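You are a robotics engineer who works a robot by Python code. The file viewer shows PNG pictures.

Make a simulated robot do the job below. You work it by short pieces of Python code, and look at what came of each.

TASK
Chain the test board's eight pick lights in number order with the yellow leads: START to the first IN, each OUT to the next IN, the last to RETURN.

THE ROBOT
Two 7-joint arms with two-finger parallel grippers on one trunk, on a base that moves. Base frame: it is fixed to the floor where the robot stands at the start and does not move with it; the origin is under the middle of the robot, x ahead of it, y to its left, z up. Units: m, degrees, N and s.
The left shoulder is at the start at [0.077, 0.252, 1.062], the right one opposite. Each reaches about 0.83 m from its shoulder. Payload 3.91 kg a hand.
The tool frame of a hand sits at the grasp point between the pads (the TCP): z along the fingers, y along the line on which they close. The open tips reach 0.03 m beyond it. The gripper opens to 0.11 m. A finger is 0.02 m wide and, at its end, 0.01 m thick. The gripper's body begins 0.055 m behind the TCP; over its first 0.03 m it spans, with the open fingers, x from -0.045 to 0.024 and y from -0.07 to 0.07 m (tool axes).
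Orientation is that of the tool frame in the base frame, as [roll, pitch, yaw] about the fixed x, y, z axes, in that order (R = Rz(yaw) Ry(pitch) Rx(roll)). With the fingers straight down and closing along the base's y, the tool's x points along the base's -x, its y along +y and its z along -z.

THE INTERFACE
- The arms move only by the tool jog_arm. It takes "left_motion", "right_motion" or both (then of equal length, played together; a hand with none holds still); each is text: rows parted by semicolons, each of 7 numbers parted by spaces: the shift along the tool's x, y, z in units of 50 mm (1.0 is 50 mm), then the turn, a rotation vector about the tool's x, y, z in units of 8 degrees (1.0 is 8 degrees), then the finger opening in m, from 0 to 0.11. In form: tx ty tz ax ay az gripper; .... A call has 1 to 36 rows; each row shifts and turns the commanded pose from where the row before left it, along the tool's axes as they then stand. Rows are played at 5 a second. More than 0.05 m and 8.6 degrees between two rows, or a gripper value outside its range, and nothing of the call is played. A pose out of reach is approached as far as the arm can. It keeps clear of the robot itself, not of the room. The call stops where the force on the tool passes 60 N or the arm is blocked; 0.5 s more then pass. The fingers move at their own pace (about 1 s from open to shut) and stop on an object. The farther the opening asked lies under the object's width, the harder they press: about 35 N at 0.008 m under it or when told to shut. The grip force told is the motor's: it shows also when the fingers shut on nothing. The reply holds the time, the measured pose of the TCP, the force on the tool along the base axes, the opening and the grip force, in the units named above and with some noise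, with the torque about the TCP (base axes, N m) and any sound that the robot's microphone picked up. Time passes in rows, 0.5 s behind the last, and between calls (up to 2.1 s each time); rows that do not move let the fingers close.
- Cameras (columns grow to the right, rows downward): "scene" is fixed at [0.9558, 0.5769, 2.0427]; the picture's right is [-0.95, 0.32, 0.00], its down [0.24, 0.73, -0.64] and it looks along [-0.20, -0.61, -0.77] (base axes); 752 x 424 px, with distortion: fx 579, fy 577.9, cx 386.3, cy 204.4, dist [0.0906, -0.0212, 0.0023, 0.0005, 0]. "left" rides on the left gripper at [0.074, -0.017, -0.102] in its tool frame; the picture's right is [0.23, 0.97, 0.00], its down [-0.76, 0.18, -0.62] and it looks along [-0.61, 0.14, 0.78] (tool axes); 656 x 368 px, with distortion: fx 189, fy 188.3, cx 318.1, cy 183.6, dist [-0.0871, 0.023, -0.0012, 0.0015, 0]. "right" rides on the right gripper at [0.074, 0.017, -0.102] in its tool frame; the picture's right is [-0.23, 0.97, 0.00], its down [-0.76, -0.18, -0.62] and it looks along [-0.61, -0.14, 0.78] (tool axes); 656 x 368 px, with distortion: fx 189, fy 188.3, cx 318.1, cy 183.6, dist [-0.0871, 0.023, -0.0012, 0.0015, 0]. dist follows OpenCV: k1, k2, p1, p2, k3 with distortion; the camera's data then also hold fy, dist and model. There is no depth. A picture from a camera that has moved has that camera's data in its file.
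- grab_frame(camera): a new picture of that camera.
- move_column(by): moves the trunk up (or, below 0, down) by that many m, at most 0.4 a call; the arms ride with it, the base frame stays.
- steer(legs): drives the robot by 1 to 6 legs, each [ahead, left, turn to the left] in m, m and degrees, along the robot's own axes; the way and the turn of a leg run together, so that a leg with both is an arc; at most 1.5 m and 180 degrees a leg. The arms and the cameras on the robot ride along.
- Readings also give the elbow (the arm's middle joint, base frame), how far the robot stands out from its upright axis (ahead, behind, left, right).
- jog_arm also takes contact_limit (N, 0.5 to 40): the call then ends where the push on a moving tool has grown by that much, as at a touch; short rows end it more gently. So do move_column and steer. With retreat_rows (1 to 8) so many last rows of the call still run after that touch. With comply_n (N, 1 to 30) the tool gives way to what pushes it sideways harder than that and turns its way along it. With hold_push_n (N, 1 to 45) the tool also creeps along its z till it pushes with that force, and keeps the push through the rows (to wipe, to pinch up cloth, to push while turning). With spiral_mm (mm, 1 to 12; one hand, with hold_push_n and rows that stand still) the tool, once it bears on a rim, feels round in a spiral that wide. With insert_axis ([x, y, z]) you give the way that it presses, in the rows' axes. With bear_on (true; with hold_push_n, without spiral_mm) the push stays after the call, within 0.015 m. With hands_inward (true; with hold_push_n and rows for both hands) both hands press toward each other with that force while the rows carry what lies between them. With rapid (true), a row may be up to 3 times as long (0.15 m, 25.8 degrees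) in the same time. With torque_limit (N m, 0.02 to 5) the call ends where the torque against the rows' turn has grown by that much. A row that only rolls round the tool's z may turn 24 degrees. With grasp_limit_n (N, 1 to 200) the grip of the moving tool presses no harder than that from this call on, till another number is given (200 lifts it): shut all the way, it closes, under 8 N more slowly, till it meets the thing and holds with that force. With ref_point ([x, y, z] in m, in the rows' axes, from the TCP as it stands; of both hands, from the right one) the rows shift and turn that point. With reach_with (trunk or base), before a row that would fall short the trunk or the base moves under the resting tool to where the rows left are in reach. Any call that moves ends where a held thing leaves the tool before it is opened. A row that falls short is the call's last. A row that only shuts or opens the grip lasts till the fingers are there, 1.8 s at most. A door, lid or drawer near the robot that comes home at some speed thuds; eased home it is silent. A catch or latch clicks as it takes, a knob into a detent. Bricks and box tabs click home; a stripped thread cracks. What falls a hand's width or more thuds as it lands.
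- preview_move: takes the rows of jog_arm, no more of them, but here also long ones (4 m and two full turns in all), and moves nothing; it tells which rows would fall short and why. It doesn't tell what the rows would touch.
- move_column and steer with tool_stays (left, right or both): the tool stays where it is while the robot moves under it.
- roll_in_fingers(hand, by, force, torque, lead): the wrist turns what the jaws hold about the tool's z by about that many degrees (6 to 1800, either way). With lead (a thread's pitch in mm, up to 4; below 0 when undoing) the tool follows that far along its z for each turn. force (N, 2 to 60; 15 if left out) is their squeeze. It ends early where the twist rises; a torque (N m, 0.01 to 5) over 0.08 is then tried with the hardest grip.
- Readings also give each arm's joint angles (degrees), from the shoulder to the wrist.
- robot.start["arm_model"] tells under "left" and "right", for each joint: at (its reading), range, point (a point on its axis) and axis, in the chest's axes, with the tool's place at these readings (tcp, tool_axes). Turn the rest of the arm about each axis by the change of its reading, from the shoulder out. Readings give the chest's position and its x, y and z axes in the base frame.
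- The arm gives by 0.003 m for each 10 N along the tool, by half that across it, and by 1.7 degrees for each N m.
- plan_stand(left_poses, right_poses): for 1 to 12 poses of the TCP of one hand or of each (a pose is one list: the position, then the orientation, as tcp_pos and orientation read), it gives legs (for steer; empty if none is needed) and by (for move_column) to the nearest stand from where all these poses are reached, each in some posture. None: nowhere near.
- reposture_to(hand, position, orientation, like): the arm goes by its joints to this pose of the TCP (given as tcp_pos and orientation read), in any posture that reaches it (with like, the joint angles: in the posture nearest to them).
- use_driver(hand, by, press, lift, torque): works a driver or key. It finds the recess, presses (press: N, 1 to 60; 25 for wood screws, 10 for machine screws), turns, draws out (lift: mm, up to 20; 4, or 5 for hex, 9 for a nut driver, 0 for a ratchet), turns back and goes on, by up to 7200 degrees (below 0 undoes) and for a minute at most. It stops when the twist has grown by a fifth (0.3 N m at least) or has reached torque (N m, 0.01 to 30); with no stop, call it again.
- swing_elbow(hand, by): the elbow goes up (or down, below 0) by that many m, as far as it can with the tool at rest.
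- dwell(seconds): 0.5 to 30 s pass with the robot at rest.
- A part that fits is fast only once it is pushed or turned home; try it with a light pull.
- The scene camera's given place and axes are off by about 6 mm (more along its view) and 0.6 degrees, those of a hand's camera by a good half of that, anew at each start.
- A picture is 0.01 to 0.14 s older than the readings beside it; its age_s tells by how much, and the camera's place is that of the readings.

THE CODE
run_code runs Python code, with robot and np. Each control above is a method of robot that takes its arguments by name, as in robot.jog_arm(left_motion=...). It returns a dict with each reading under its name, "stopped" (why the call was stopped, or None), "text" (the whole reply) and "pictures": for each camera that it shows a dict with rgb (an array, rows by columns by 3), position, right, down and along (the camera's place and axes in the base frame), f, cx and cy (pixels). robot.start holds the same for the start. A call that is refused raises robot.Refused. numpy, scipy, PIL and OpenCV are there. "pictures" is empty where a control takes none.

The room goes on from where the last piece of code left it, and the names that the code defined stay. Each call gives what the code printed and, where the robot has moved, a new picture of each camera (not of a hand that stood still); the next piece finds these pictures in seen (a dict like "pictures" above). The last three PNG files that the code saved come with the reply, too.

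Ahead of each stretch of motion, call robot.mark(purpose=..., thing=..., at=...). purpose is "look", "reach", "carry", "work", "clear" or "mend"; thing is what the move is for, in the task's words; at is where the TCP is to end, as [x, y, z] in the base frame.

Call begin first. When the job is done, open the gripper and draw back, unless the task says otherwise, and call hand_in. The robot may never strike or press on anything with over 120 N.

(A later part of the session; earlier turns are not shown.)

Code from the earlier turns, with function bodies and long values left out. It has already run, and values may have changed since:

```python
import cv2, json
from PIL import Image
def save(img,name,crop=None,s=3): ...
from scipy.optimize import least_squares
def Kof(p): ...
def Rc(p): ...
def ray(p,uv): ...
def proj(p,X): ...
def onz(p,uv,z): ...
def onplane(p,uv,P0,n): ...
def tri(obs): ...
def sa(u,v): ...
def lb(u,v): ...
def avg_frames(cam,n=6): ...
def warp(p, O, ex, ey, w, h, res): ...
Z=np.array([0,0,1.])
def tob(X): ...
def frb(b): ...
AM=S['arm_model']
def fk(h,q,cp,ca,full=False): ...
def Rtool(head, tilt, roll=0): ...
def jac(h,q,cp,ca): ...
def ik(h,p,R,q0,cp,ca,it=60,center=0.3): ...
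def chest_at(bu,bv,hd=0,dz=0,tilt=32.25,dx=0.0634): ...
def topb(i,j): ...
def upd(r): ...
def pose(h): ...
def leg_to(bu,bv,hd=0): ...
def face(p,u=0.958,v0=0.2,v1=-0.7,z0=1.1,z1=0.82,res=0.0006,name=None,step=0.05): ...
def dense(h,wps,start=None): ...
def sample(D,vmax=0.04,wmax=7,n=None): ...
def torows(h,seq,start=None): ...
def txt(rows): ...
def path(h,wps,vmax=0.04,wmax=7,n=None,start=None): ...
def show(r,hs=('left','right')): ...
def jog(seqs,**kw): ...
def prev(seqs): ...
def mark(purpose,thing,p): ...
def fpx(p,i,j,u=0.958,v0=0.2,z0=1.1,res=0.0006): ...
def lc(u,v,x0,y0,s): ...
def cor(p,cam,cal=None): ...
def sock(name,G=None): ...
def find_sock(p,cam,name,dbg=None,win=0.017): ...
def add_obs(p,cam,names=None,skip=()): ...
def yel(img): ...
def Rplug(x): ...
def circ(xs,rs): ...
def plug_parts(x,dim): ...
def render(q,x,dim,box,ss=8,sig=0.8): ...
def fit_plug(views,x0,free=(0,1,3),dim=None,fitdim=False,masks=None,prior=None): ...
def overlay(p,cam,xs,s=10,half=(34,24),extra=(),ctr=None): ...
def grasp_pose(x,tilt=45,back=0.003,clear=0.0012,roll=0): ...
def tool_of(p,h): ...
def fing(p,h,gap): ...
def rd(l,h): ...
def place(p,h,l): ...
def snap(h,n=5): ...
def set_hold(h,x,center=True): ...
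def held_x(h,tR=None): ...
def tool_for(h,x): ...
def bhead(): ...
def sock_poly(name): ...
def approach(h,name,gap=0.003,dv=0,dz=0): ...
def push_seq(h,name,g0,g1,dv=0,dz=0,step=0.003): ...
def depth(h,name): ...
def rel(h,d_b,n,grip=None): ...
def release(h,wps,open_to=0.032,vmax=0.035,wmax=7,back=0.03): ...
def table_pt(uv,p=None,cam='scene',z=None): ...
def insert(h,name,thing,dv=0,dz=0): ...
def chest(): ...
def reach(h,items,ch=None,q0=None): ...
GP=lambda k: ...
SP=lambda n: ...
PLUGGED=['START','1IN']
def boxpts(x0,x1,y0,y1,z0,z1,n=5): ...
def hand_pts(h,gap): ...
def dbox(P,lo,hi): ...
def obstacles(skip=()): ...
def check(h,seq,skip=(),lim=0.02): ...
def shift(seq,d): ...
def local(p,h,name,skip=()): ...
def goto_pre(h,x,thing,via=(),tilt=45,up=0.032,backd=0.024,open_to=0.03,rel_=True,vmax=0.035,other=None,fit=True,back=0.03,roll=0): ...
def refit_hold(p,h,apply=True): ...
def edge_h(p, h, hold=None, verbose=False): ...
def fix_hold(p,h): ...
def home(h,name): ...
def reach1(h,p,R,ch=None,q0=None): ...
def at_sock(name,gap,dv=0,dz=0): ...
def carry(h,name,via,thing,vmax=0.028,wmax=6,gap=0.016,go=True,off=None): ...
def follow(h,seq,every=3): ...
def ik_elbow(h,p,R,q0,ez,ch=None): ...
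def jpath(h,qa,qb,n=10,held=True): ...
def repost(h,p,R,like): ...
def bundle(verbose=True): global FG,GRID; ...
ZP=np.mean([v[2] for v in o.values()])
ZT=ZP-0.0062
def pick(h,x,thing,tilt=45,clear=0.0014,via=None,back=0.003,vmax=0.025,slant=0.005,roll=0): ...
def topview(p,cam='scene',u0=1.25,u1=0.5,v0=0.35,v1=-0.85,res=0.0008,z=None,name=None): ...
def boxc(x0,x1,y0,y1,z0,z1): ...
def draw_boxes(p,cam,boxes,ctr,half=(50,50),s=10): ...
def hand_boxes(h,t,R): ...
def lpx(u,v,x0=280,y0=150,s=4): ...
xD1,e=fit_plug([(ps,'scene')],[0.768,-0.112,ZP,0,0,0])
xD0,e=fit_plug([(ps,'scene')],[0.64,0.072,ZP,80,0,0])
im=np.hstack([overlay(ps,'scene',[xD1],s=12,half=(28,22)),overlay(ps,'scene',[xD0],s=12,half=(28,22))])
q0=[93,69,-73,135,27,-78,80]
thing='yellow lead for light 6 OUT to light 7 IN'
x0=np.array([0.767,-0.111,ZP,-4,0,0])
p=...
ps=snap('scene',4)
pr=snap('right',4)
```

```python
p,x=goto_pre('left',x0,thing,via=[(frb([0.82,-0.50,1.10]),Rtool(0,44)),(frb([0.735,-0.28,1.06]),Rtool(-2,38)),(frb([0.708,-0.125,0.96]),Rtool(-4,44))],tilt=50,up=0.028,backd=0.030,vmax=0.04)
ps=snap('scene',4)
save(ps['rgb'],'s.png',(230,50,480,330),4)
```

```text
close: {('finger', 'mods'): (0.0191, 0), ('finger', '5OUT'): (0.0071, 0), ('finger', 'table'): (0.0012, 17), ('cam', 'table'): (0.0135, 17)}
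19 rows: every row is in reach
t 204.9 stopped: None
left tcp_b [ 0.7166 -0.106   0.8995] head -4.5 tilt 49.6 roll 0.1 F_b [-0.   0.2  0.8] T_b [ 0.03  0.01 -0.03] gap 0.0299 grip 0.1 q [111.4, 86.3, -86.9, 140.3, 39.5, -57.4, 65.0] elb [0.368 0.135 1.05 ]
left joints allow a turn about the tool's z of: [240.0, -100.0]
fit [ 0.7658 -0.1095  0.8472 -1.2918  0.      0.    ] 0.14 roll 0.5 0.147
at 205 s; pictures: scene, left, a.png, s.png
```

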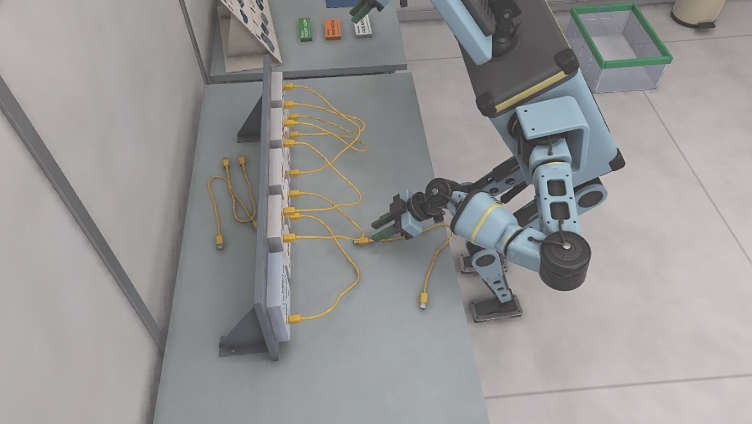

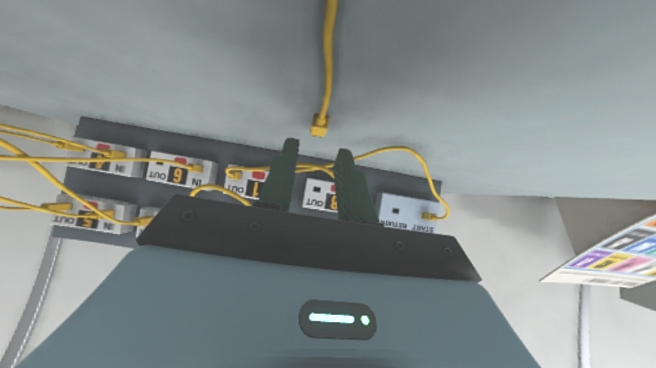

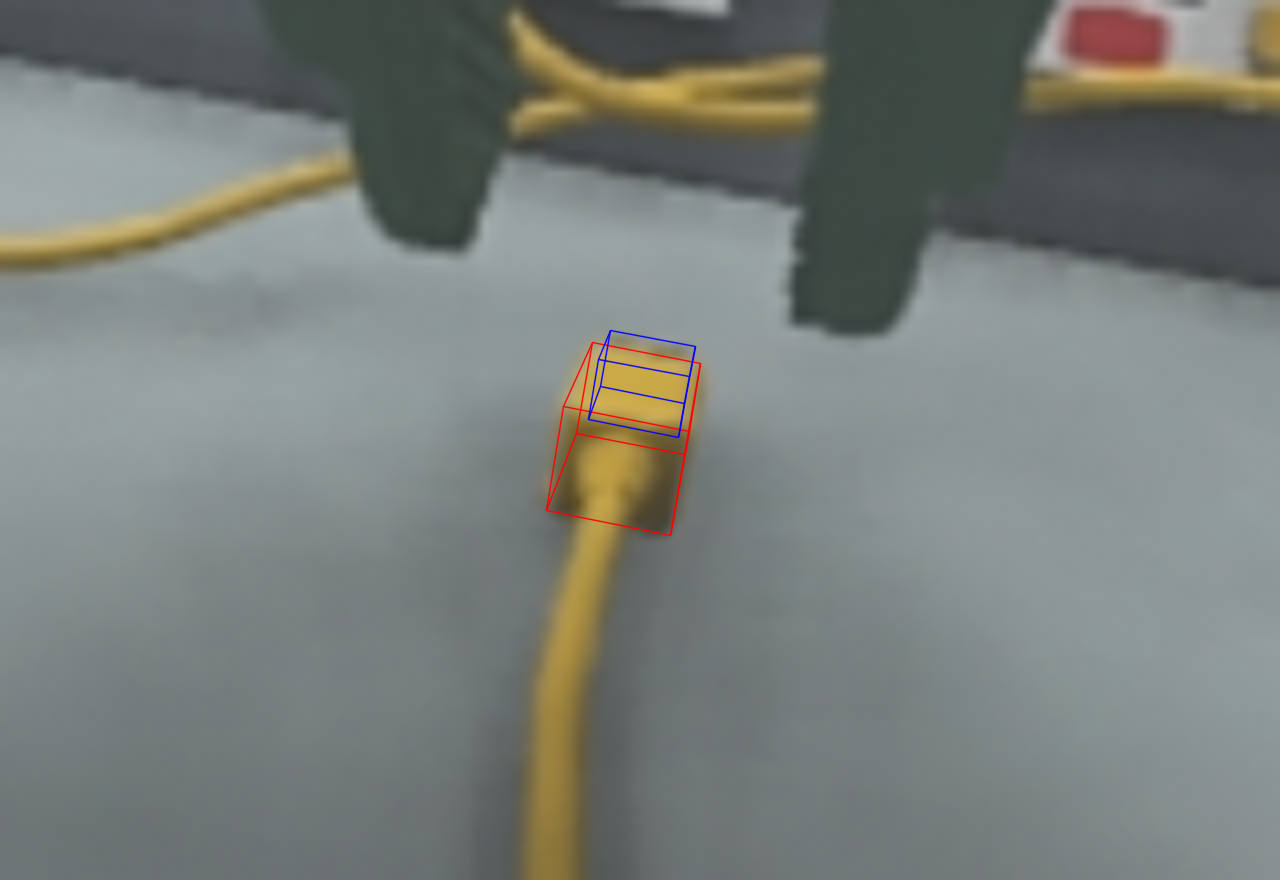

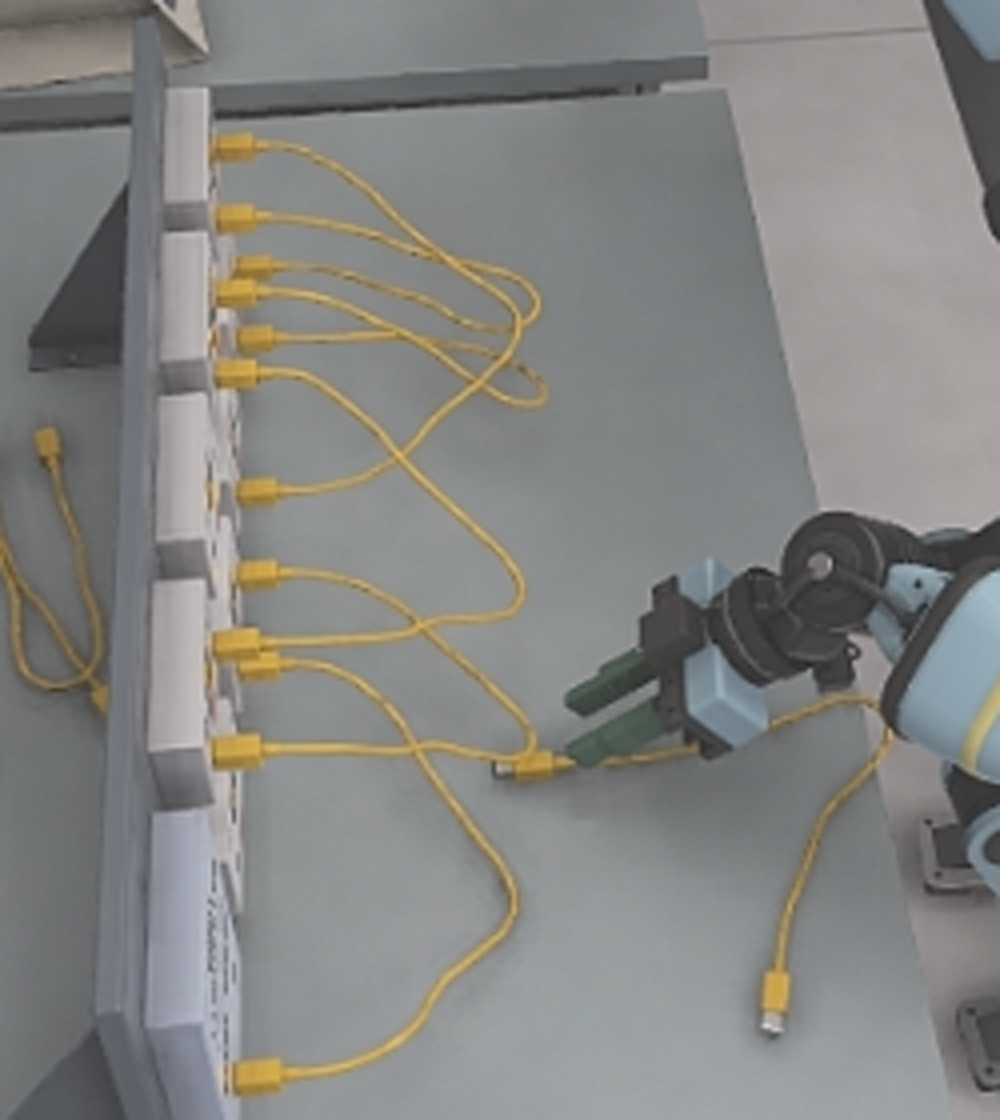

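```python
from scipy.interpolate import splprep,splev
from scipy.ndimage import map_coordinates
pl=p; pr=snap('right',4)
def resamp(P,n):
    P=np.array(P,float); d=np.r_[0,np.cumsum(np.linalg.norm(np.diff(P,axis=0),axis=1))]
    tck,_=splprep(P.T,u=d/d[-1],s=0,k=min(3,len(P)-1)); return np.array(splev(np.linspace(0,1,n),tck)).T
def dtmap(p,thr=0.3):
    Y=yel(p['rgb']); m=(Y>thr).astype(np.uint8)
    return cv2.distanceTransform(1-m,cv2.DIST_L2,5)-cv2.distanceTransform(m,cv2.DIST_L2,5)*0.5
def lift3d(poly,z0,views,ps,n=30,fixends=(True,True),w=1.0):
    uv=resamp(poly,n); q=cor(ps,'scene'); rs=[ray(q,a) for a in uv]
    O=np.array([r[0] for r in rs]); D=np.array([r[1] for r in rs])
    zi=np.interp(np.linspace(0,1,n),np.linspace(0,1,len(z0)),z0)
    vs=[(cor(p,c),dtmap(p)) for p,c in views]
    def pts(z): return O+D*((z-O[:,2])/D[:,2])[:,None]
    def res(z):
        P=pts(z); r=[]
        for q_,dt in vs:
            a=proj(q_,P); ins=(a[:,0]>0)&(a[:,0]<dt.shape[1]-1)&(a[:,1]>0)&(a[:,1]<dt.shape[0]-1)
            d=map_coordinates(dt,[a[:,1].clip(0,dt.shape[0]-1),a[:,0].clip(0,dt.shape[1]-1)],order=1)+0.7
            r.append(np.where(ins,np.tanh(d/6)*3*w,1.5*w))
        T=np.diff(P,axis=0); L=np.linalg.norm(T,axis=1); T=T/L[:,None]
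        r.append((np.diff(T,axis=0)/np.sqrt((L[1:]+L[:-1])/2/0.016)[:,None]).ravel()*4)
        r.append([(z[0]-z0[0])*2000*fixends[0],(z[-1]-z0[-1])*2000*fixends[1]]); r.append(np.minimum(z-ZT-0.002,0)*2000)
        return np.concatenate(r)
    s=least_squares(res,zi,x_scale=0.01); P=pts(s.x)
    return tob(P),np.linalg.norm(np.diff(P,axis=0),axis=1).sum(),s.cost
T4=lambda L:[((a+.5)/4-.5+230,(b+.5)/4-.5+50) for a,b in L]
TR={'E':(T4([(280,491),(340,487),(400,458),(440,415),(490,378),(518,340),(517,310),(490,280),(440,250),(390,207),(340,168),(300,150),(258,146)]),[.9057,.905,.92,.945,.97,1.0,1.0156]),
'G':(T4([(258,293),(310,295),(370,315),(430,350),(480,390),(520,404),(546,393),(530,372),(480,349),(420,338),(350,337),(275,337)]),[1.0156,1.0,.95,.90,.885,.895,.9057]),
'F':(T4([(258,217),(330,222),(400,240),(450,260),(510,272),(540,300),(520,326),(480,326),(420,300),(350,275),(275,266)]),[1.0156,1.0,.96,.93,.90,.90,.9057]),
'A':(T4([(258,373),(305,375),(350,405),(400,455),(460,515),(510,565),(523,595),(500,615),(450,620),(400,634),(340,641),(262,643)]),[1.0156,1.0,.96,.926,.95,1.0,1.0156]),
'C':(T4([(262,750),(340,750),(410,747),(450,747),(500,757),(532,748),(510,705),(460,660),(410,612),(350,580),(280,573)]),[1.0156,1.0,.93,.878,.875,.89,.9057])}
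CAB={}
for k,(poly,z0) in TR.items():
    CAB[k],L,c=lift3d(poly,z0,[(pl,'left'),(pr,'right')],ps); print(k,round(L,3),round(c,1)); print(CAB[k][::3].round(3).tolist())
def drawc(p,cam,s=2,crop=None,cabs=None):
    im=cv2.resize(p['rgb'],None,fx=s,fy=s,interpolation=cv2.INTER_CUBIC)
    for (k,P),col in zip((cabs or CAB).items(),[(255,0,0),(0,160,0),(0,0,255),(255,0,255),(0,200,200),(0,0,0),(255,255,255),(120,60,0),(0,0,0)]):
        for a in proj(cor(p,cam),frb(P)):
            if np.abs(a).max()<2000: cv2.circle(im,tuple(int(t) for t in (a+.5)*s),2,col,-1)
    if crop: im=im[crop[1]*s:crop[3]*s,crop[0]*s:crop[2]*s]
    return im
Image.fromarray(drawc(pl,'left',4,(0,80,400,260))).save('l.png'); Image.fromarray(drawc(pr,'right',4,(400,0,656,220))).save('r.png')
```

```text
E 0.451 44.2
[[0.916, -0.312, 0.906], [0.873, -0.313, 0.905], [0.832, -0.333, 0.91], [0.799, -0.362, 0.922], [0.76, -0.389, 0.931], [0.747, -0.434, 0.945], [0.78, -0.466, 0.958], [0.814, -0.491, 0.974], [0.846, -0.518, 0.994], [0.884, -0.535, 1.012]]
G 0.462 38.9
[[0.916, -0.387, 1.016], [0.877, -0.39, 1.006], [0.84, -0.385, 0.986], [0.807, -0.378, 0.96], [0.776, -0.369, 0.927], [0.732, -0.397, 0.891], [0.757, -0.446, 0.887], [0.799, -0.458, 0.894], [0.843, -0.465, 0.897], [0.887, -0.464, 0.901]]
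F 0.444 48.2
[[0.915, -0.463, 1.016], [0.875, -0.466, 1.006], [0.836, -0.473, 0.986], [0.799, -0.468, 0.966], [0.759, -0.457, 0.961], [0.728, -0.452, 0.928], [0.765, -0.464, 0.898], [0.804, -0.486, 0.904], [0.843, -0.515, 0.904], [0.886, -0.534, 0.904]]
A 0.462 139.6
[[0.918, -0.312, 1.016], [0.88, -0.321, 0.994], [0.851, -0.308, 0.965], [0.824, -0.286, 0.94], [0.797, -0.256, 0.925], [0.77, -0.211, 0.926], [0.781, -0.163, 0.934], [0.821, -0.138, 0.962], [0.859, -0.114, 0.981], [0.896, -0.099, 1.003]]
C 0.482 66.3
[[0.92, -0.013, 1.016], [0.893, -0.072, 0.932], [0.857, -0.074, 0.926], [0.82, -0.078, 0.916], [0.783, -0.084, 0.892], [0.773, -0.12, 0.884], [0.8, -0.155, 0.89], [0.825, -0.186, 0.898], [0.854, -0.211, 0.91], [0.891, -0.23, 0.911]]
at 205 s; pictures: l.png, r.png
```

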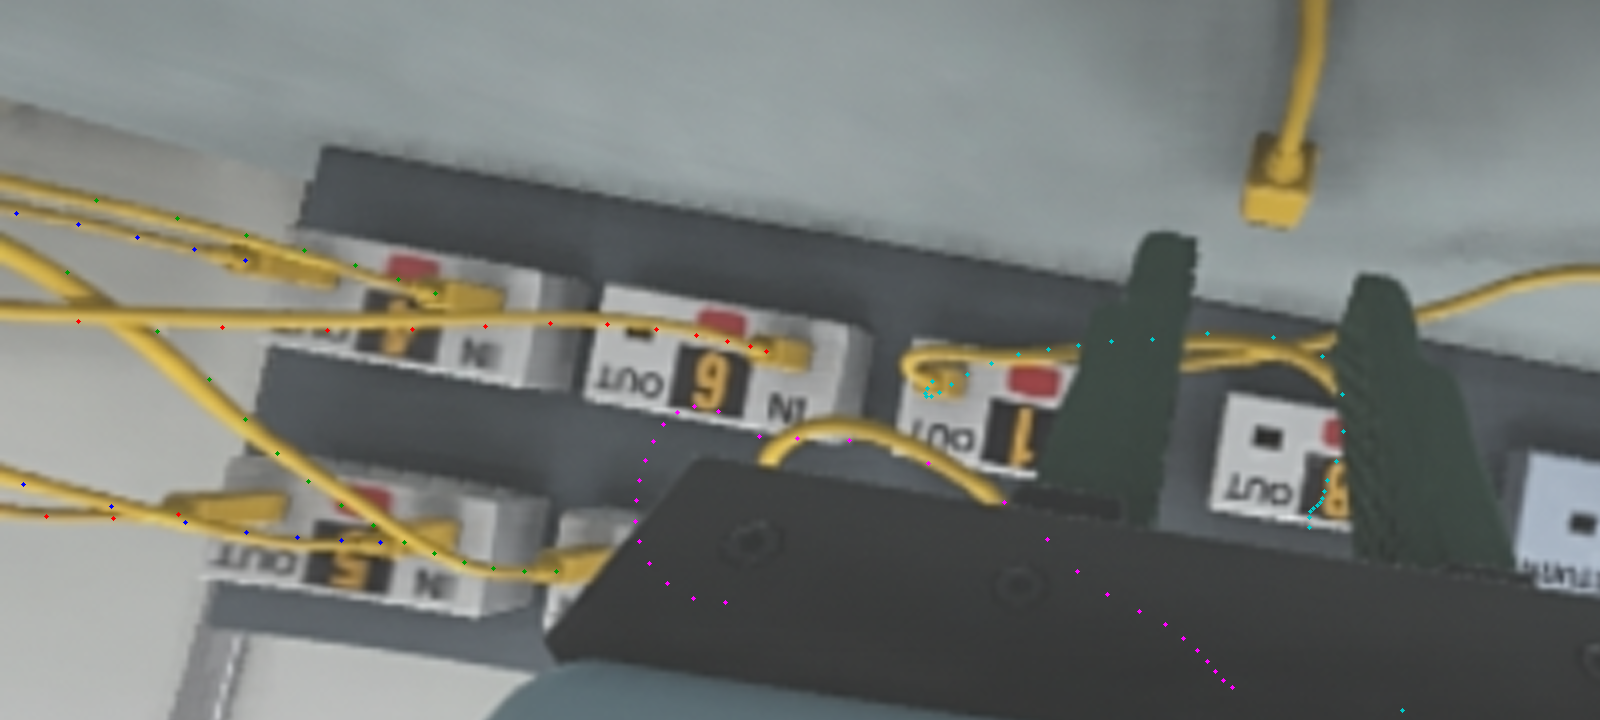

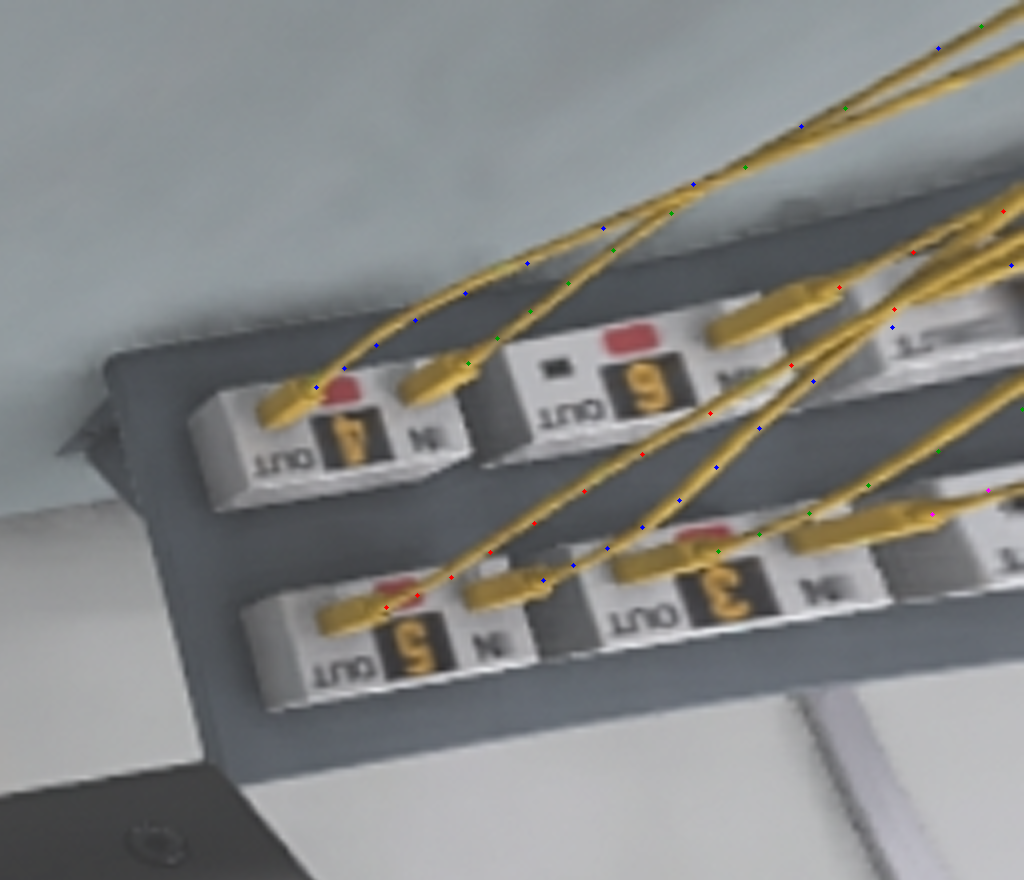

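```python
ok=pick('left',x,thing,tilt=50,slant=0.014,back=0.001); print(ok)
if ok:
    via=[[0.738,-0.112,0.858,-4],[0.728,-0.135,0.92,-15,8],[0.738,-0.22,0.975,-18,10],[0.78,-0.325,0.985,-10,5],[0.84,-0.350,0.947,-3],[0.882,-0.372,0.914,0]]
    carry('left','6OUT',via,thing,go=False)
    pl=snap('left'); save(overlay(pl,'left',[held_x('left')]),'o.png',None,1)
```

```text
t 206.4 stopped: None
left tcp_b [ 0.7478 -0.1085  0.8688] head -1.1 tilt 50.1 roll 0.0 F_b [-0.   0.2  0.1] T_b [-0.01  0.01 -0.02] gap 0.014 grip 34.9 q [108.5, 79.4, -90.3, 134.1, 30.8, -58.2, 72.3] elb [0.406 0.131 1.041]
left joints allow a turn about the tool's z of: [250.0, -100.0]
hold [0.0057 0.     0.0277] FLAT
True
close: {('finger', 'table'): (0.0047, 0), ('cam', 'table'): (0.0168, 0)}
19 rows: every row is in reach
at 206 s; pictures: scene, left, o.png
```

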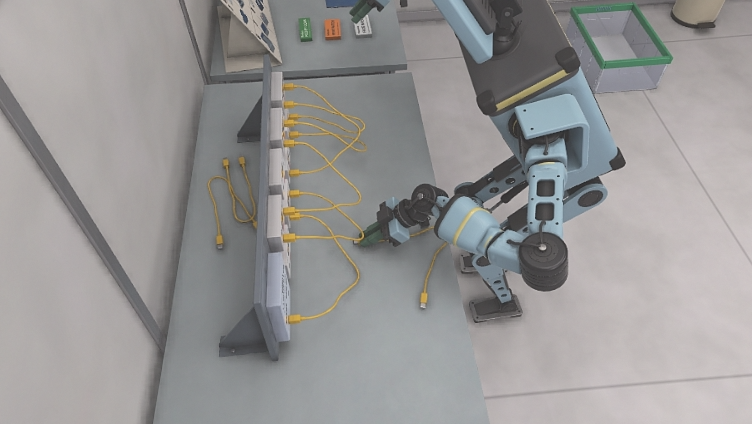

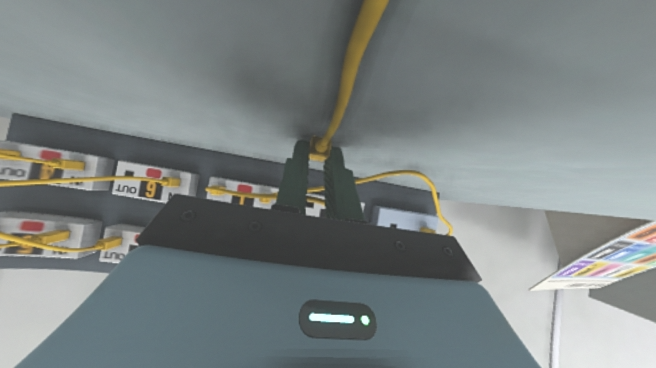

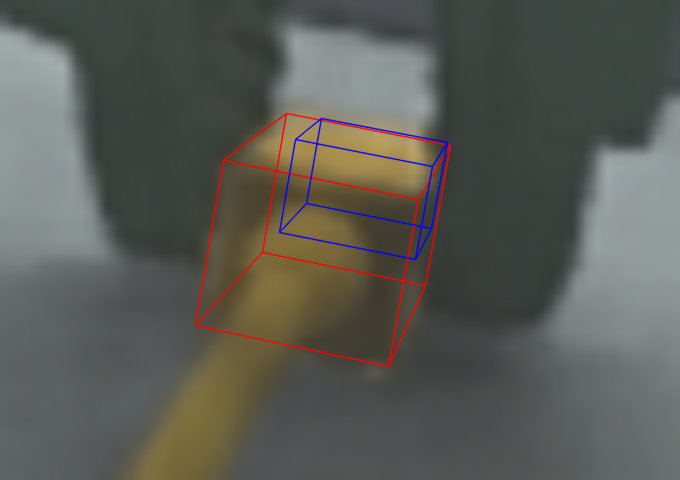

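```python
h='left'
seq=path(h,[tool_for(h,np.r_[w,0,0][:6]) for w in via[:3]+[[0.79,-0.333,0.978,-8,3]]],vmax=0.028,wmax=6)
mark('carry',thing,tool_for(h,at_sock('6OUT',0.016))[0]); r=jog({h:seq})
ps=snap('scene',3); save(ps['rgb'],'s.png',(230,50,480,330),4)
pl=snap('left',3); save(pl['rgb'][::-1,::-1].copy(),'l.png',None,2); print(held_x(h))
```

```text
t 209.4 stopped: None
left tcp_b [ 0.7738 -0.3306  1.0028] head -8.0 tilt 47.1 roll 0.1 F_b [ 0.6 -0.3  0. ] T_b [-0.02  0.01  0.01] gap 0.014 grip 34.8 q [129.3, 39.0, -83.7, 125.6, 54.4, -86.3, 78.8] elb [ 0.594 -0.005  1.098]
left joints allow a turn about the tool's z of: [270.0, -120.0]
[ 0.7901 -0.3329  0.9798 -7.9466  2.8998  0.1363]
at 209 s; pictures: scene, left, s.png, l.png
```

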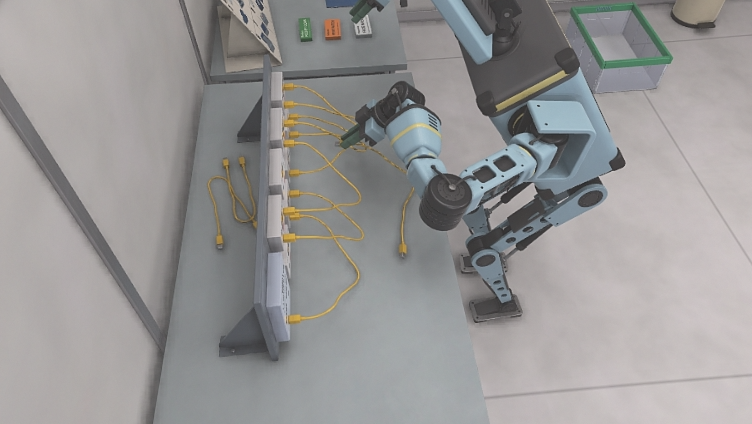

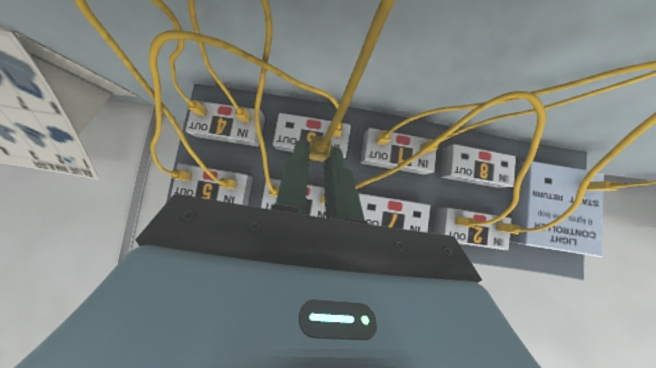

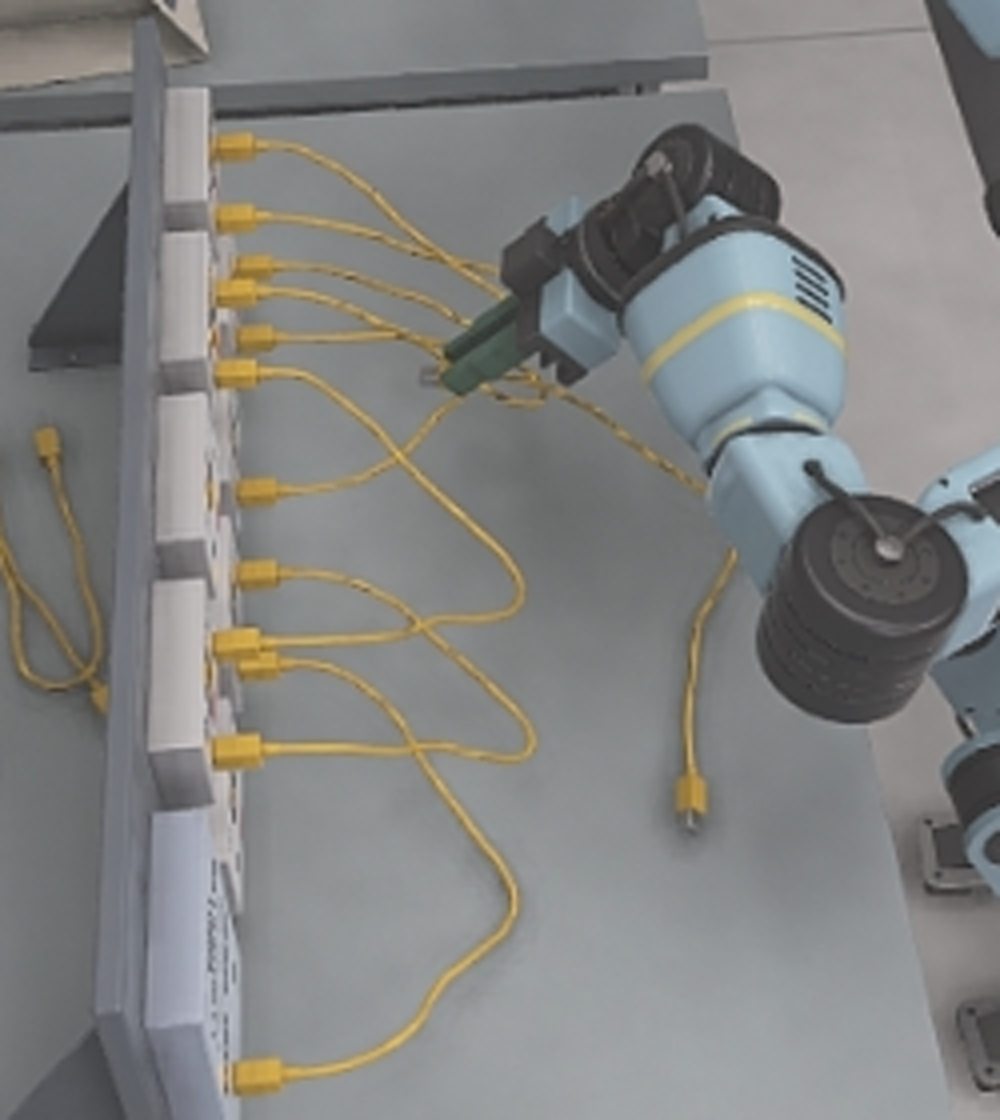

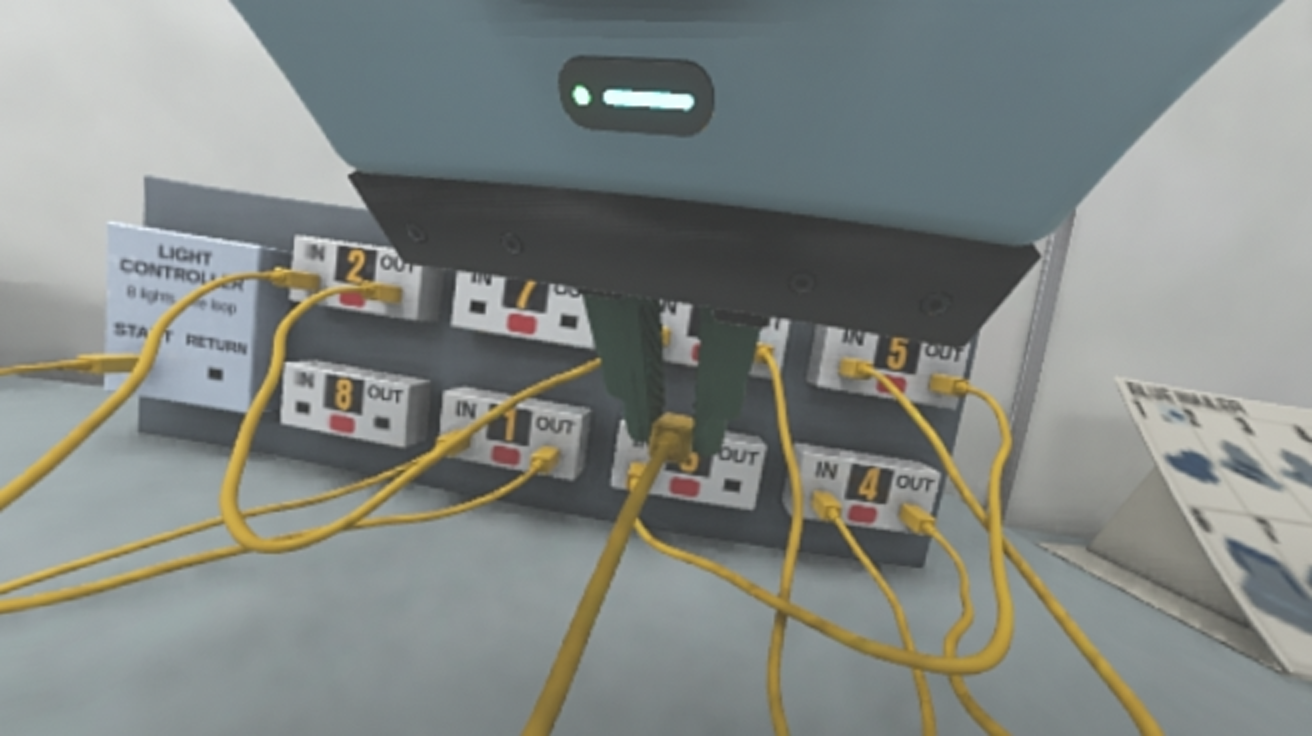

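```python
p=carry('left','6OUT',[[0.84,-0.350,0.947,-3],[0.880,-0.370,0.915,0]],thing,vmax=0.014,gap=0.018)
if p is not None:
    dv,dz=local(p,'left','6OUT'); print(edge_h(p,'left')*1000)
    ps=snap('scene',3); save(ps['rgb'],'s.png',(230,50,480,330),4); save(p['rgb'][::-1,::-1].copy(),'l.png',None,2)
```

```text
close: {}
12 rows: every row is in reach
t 212.1 stopped: None
left tcp_b [ 0.881  -0.3901  0.9204] head -0.6 tilt 49.8 roll -0.3 F_b [-0.2  0.4  0.4] T_b [-0.05  0.01  0.  ] gap 0.014 grip 34.7 q [121.2, 22.0, -91.3, 98.8, 39.5, -78.6, 82.7] elb [ 0.639 -0.099  1.054]
left joints allow a turn about the tool's z of: [290.0, -150.0]
held [ 0.8985 -0.3904  0.8982 -0.583   0.1989 -0.3227]
no sockets seen
[ 0.3 -0.6]
at 212 s; pictures: scene, left, a.png, s.png, l.png
```

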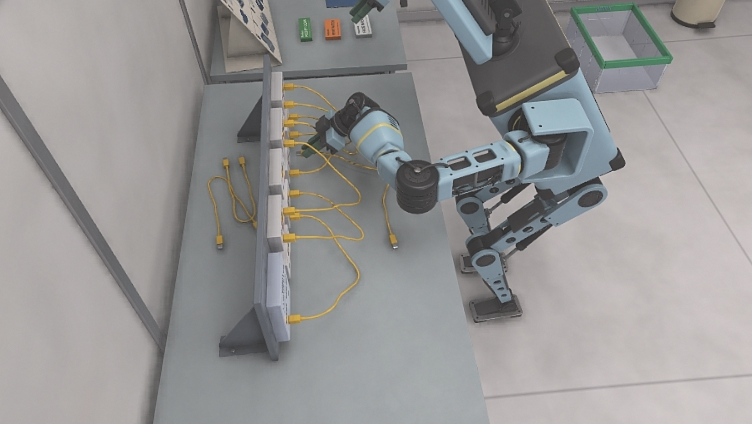

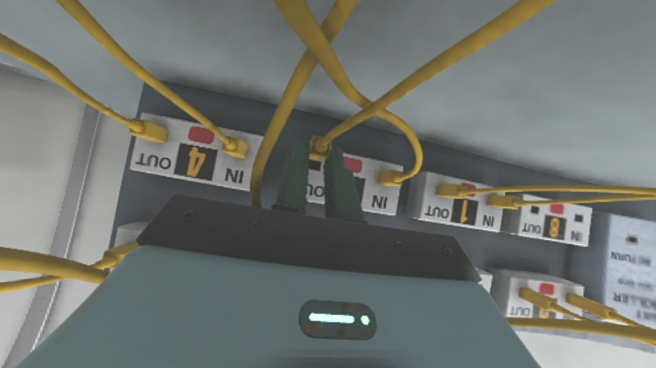

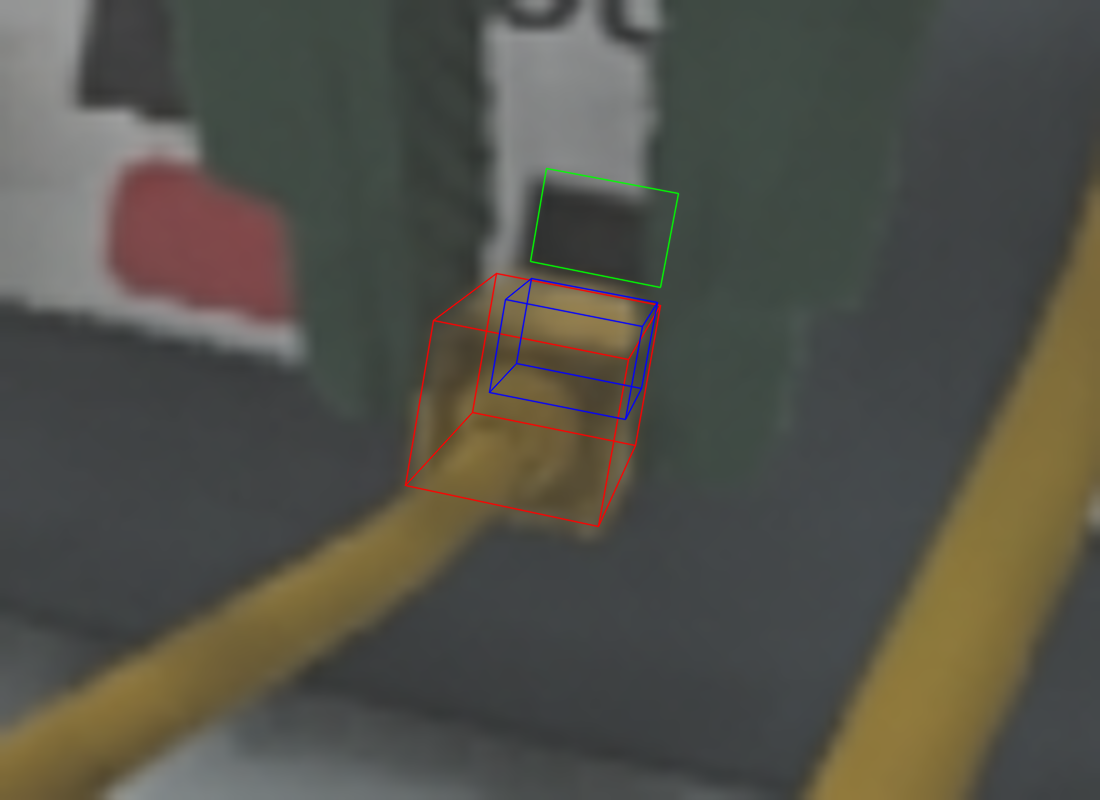

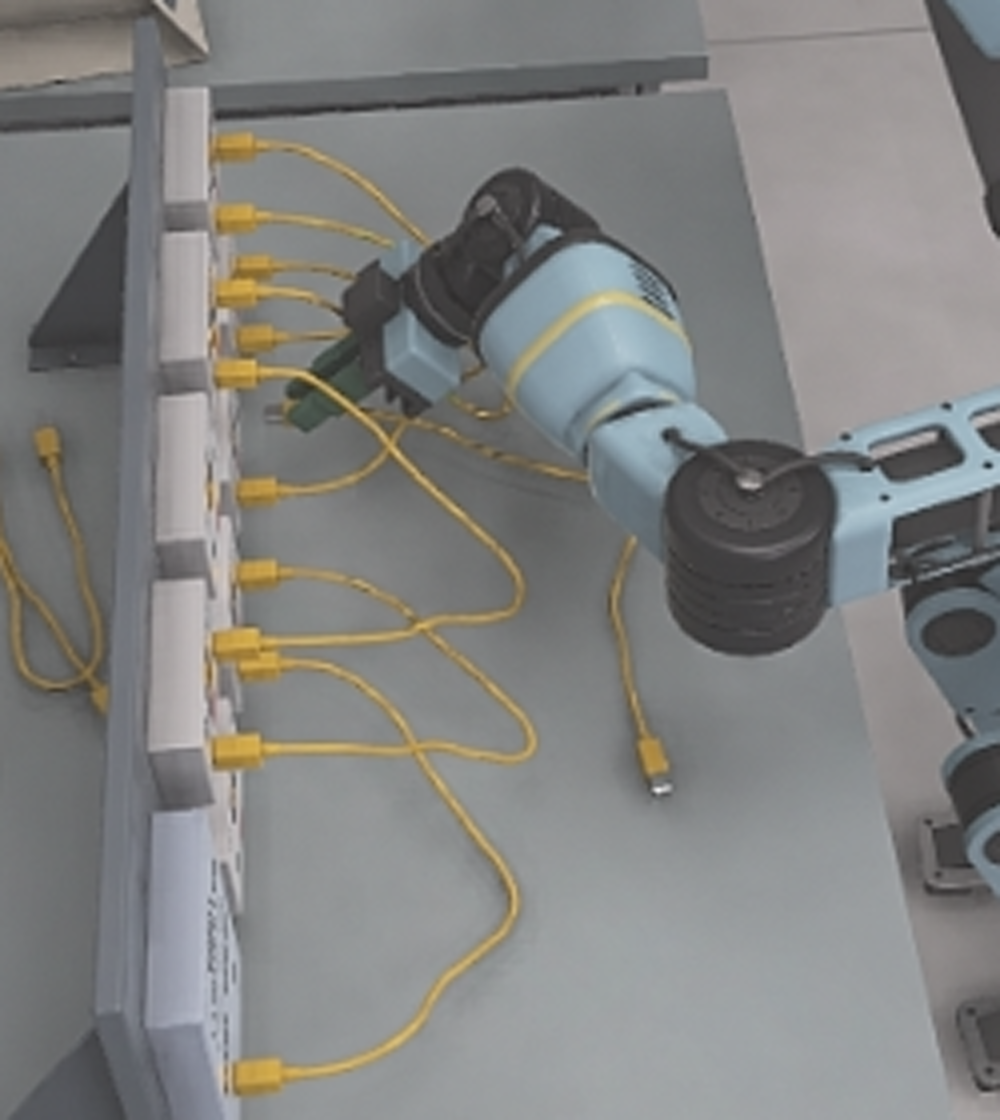

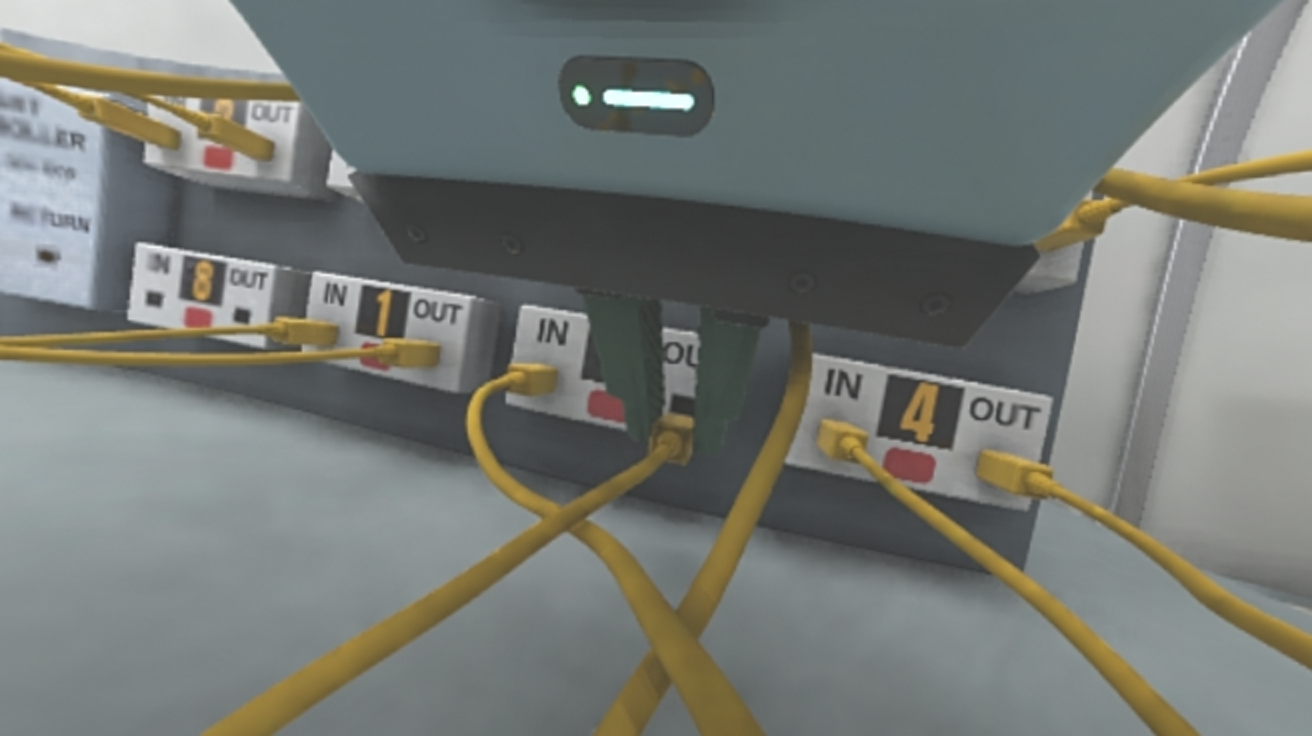

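```python
if fix_hold(p,'left'):
    ok=insert('left','6OUT',thing,0.0013,-0.0012); print(ok)
    if ok: PLUGGED.append('6OUT')
ps=snap('scene',5); save(ps['rgb'],'s.png',(230,50,480,330),4)
xD0,e=fit_plug([(ps,'scene')],np.r_[table_pt((393,240),ps),105,0,0]); print(xD0,e)
x2,e2=fit_plug([(ps,'scene')],xD0,(0,1,3,5)); print(x2,e2)
Image.fromarray(overlay(ps,'scene',[xD0],s=12,half=(28,22))).save('o.png')
```

```text
edges mm [ 0.3 -0.6]
t 214.1 stopped: None
left tcp_b [ 0.901  -0.3884  0.9273] head -0.3 tilt 50.6 roll 0.3 F_b [-4.  -0.   0.1] T_b [ 0.03 -0.08 -0.03] gap 0.014 grip 34.8 q [121.4, 21.2, -90.7, 94.4, 39.7, -76.4, 79.5] elb [ 0.64  -0.1    1.055]
left joints allow a turn about the tool's z of: [280.0, -150.0]
nose tip from socket (in, left, up) mm [ 2.5  0.5 -0.2] angles [-0.3 -0.6  0.3]
nose tip from socket (in, left, up) mm [ 2.5  0.5 -0.2] angles [-0.3 -0.6  0.3]
t 215.6 stopped: None
left tcp_b [ 0.9123 -0.3889  0.9285] head -0.2 tilt 50.1 roll 0.4 F_b [-20.    3.5   0.5] T_b [0.19 0.08 0.14] gap 0.014 grip 34.6 q [122.2, 20.1, -91.4, 91.2, 41.1, -74.8, 78.2] elb [ 0.64  -0.105  1.058]
left joints allow a turn about the tool's z of: [280.0, -150.0]
heard: snap
nose tip from socket (in, left, up) mm [13.6  0.1  0.6] angles [-0.2 -0.1  0.4]
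t 216.3 stopped: None
left tcp_b [ 0.9108 -0.3888  0.9283] head -0.5 tilt 50.8 roll 0.3 F_b [ 3.4 -0.3  0.6] T_b [ 0.04 -0.26 -0.04] gap 0.014 grip 34.8 q [121.9, 20.7, -91.3, 92.6, 39.7, -75.0, 79.1] elb [ 0.641 -0.105  1.055]
left joints allow a turn about the tool's z of: [280.0, -150.0]
nose tip from socket (in, left, up) mm [12.4 -0.1  0.9] angles [-0.5 -0.8  0.3]
True
[  0.7006  -0.1232   0.8472 101.7247   0.       0.    ] 0.081034444
[  0.7004  -0.123    0.8472 102.4884   0.       7.0954] 0.081508495
at 216 s; pictures: scene, left, s.png, o.png
```

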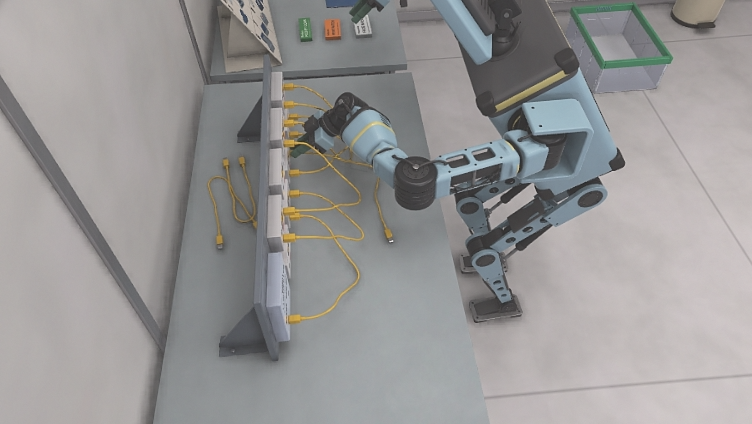

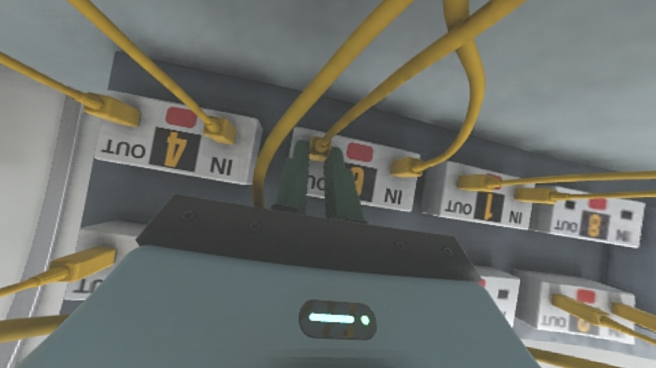

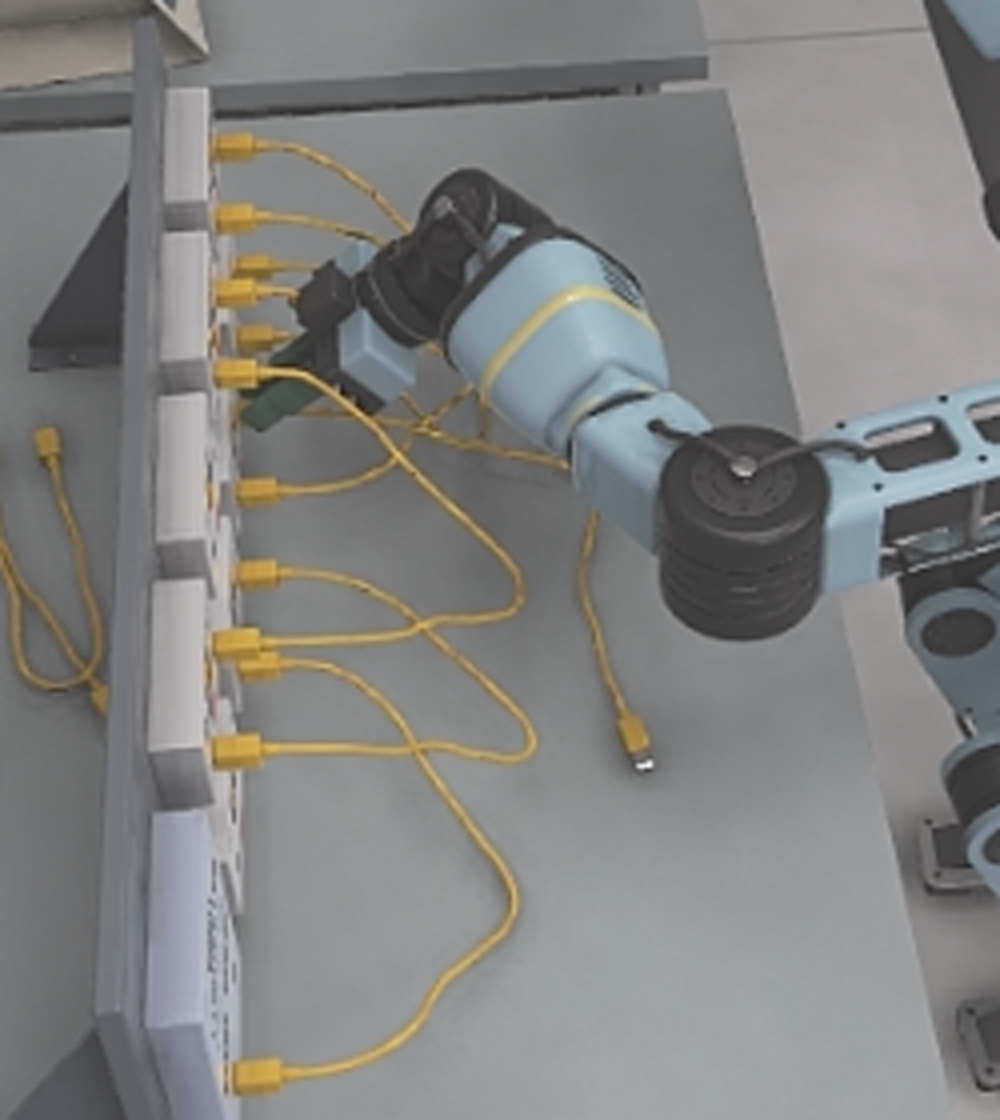

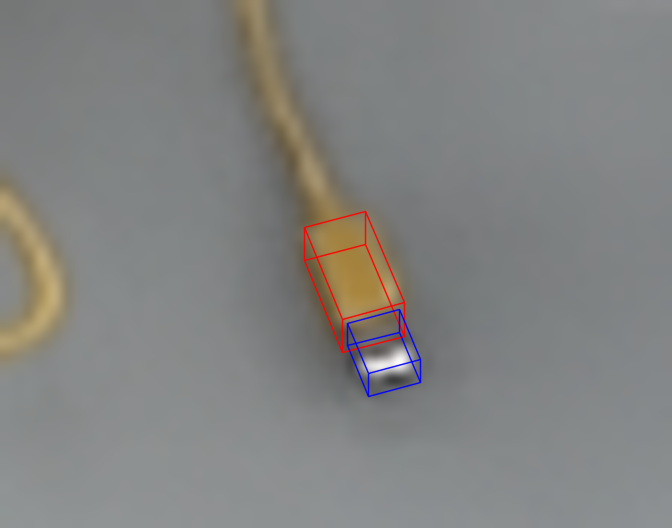

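```python
h='left'
for t in (15,20,25):
    g,Rg,f=grasp_pose(xD0,t,back=0.01)
    wps=[(frb([0.80,-0.375,1.02]),Rtool(3,44)),(frb([0.745,-0.31,1.04]),Rtool(35,28)),(frb([0.705,-0.22,0.99]),Rtool(80,t)),(g+0.035*Z-0.015*f,Rg,0.03)]
    seq=release(h,wps,open_to=0.028,vmax=0.035,back=0.04)+[(g,Rg,0.03)]
    print(t); check(h,seq[1:]); prev({h:seq})
    if t==20: follow(h,seq,3)
```

```text
15
close: {('finger', 'mods'): (0.0183, 0), ('finger', '6OUT'): (0.0058, 0), ('finger', 'table'): (0.0012, 21)}
23 rows: every row is in reach
20
close: {('finger', 'mods'): (0.0181, 0), ('finger', '6OUT'): (0.0058, 0), ('finger', 'table'): (0.0012, 21)}
23 rows: every row is in reach
0 0.0 [121.  21. -90.  93.  39. -76.  79.] elb [ 0.64 -0.1   1.05] wr [ 0.76 -0.39  1.05]
3 0.0 [126.  24. -85. 106.  47. -89.  82.] elb [ 0.64 -0.09  1.08] wr [ 0.7  -0.39  1.11]
6 0.0 [ 133.   25.  -81.  112.   63. -102.   92.] elb [ 0.63 -0.08  1.12] wr [ 0.66 -0.38  1.17]
9 0.0 [ 140.   27.  -85.  111.   79. -107.  108.] elb [ 0.61 -0.07  1.16] wr [ 0.67 -0.37  1.2 ]
12 0.0 [ 146.   31.  -91.  111.   91. -108.  124.] elb [ 0.6  -0.05  1.18] wr [ 0.67 -0.35  1.21]
15 0.0 [ 148.   36.  -97.  114.   98. -107.  141.] elb [ 0.58 -0.02  1.18] wr [ 0.68 -0.32  1.19]
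18 0.0 [ 146.   43. -103.  114.   99. -105.  155.] elb [0.56 0.01 1.16] wr [ 0.7  -0.27  1.15]
21 0.0 [ 140.   50. -106.  114.   93. -102.  163.] elb [0.55 0.04 1.12] wr [ 0.72 -0.21  1.09]
22 0.0 [ 136.   53. -108.  115.   88.  -99.  162.] elb [0.54 0.05 1.1 ] wr [ 0.72 -0.2   1.05]
25
close: {('finger', 'mods'): (0.0188, 0), ('finger', '6OUT'): (0.0058, 0), ('finger', 'table'): (0.0012, 20)}
22 rows: every row is in reach
at 216 s; pictures: scene
```

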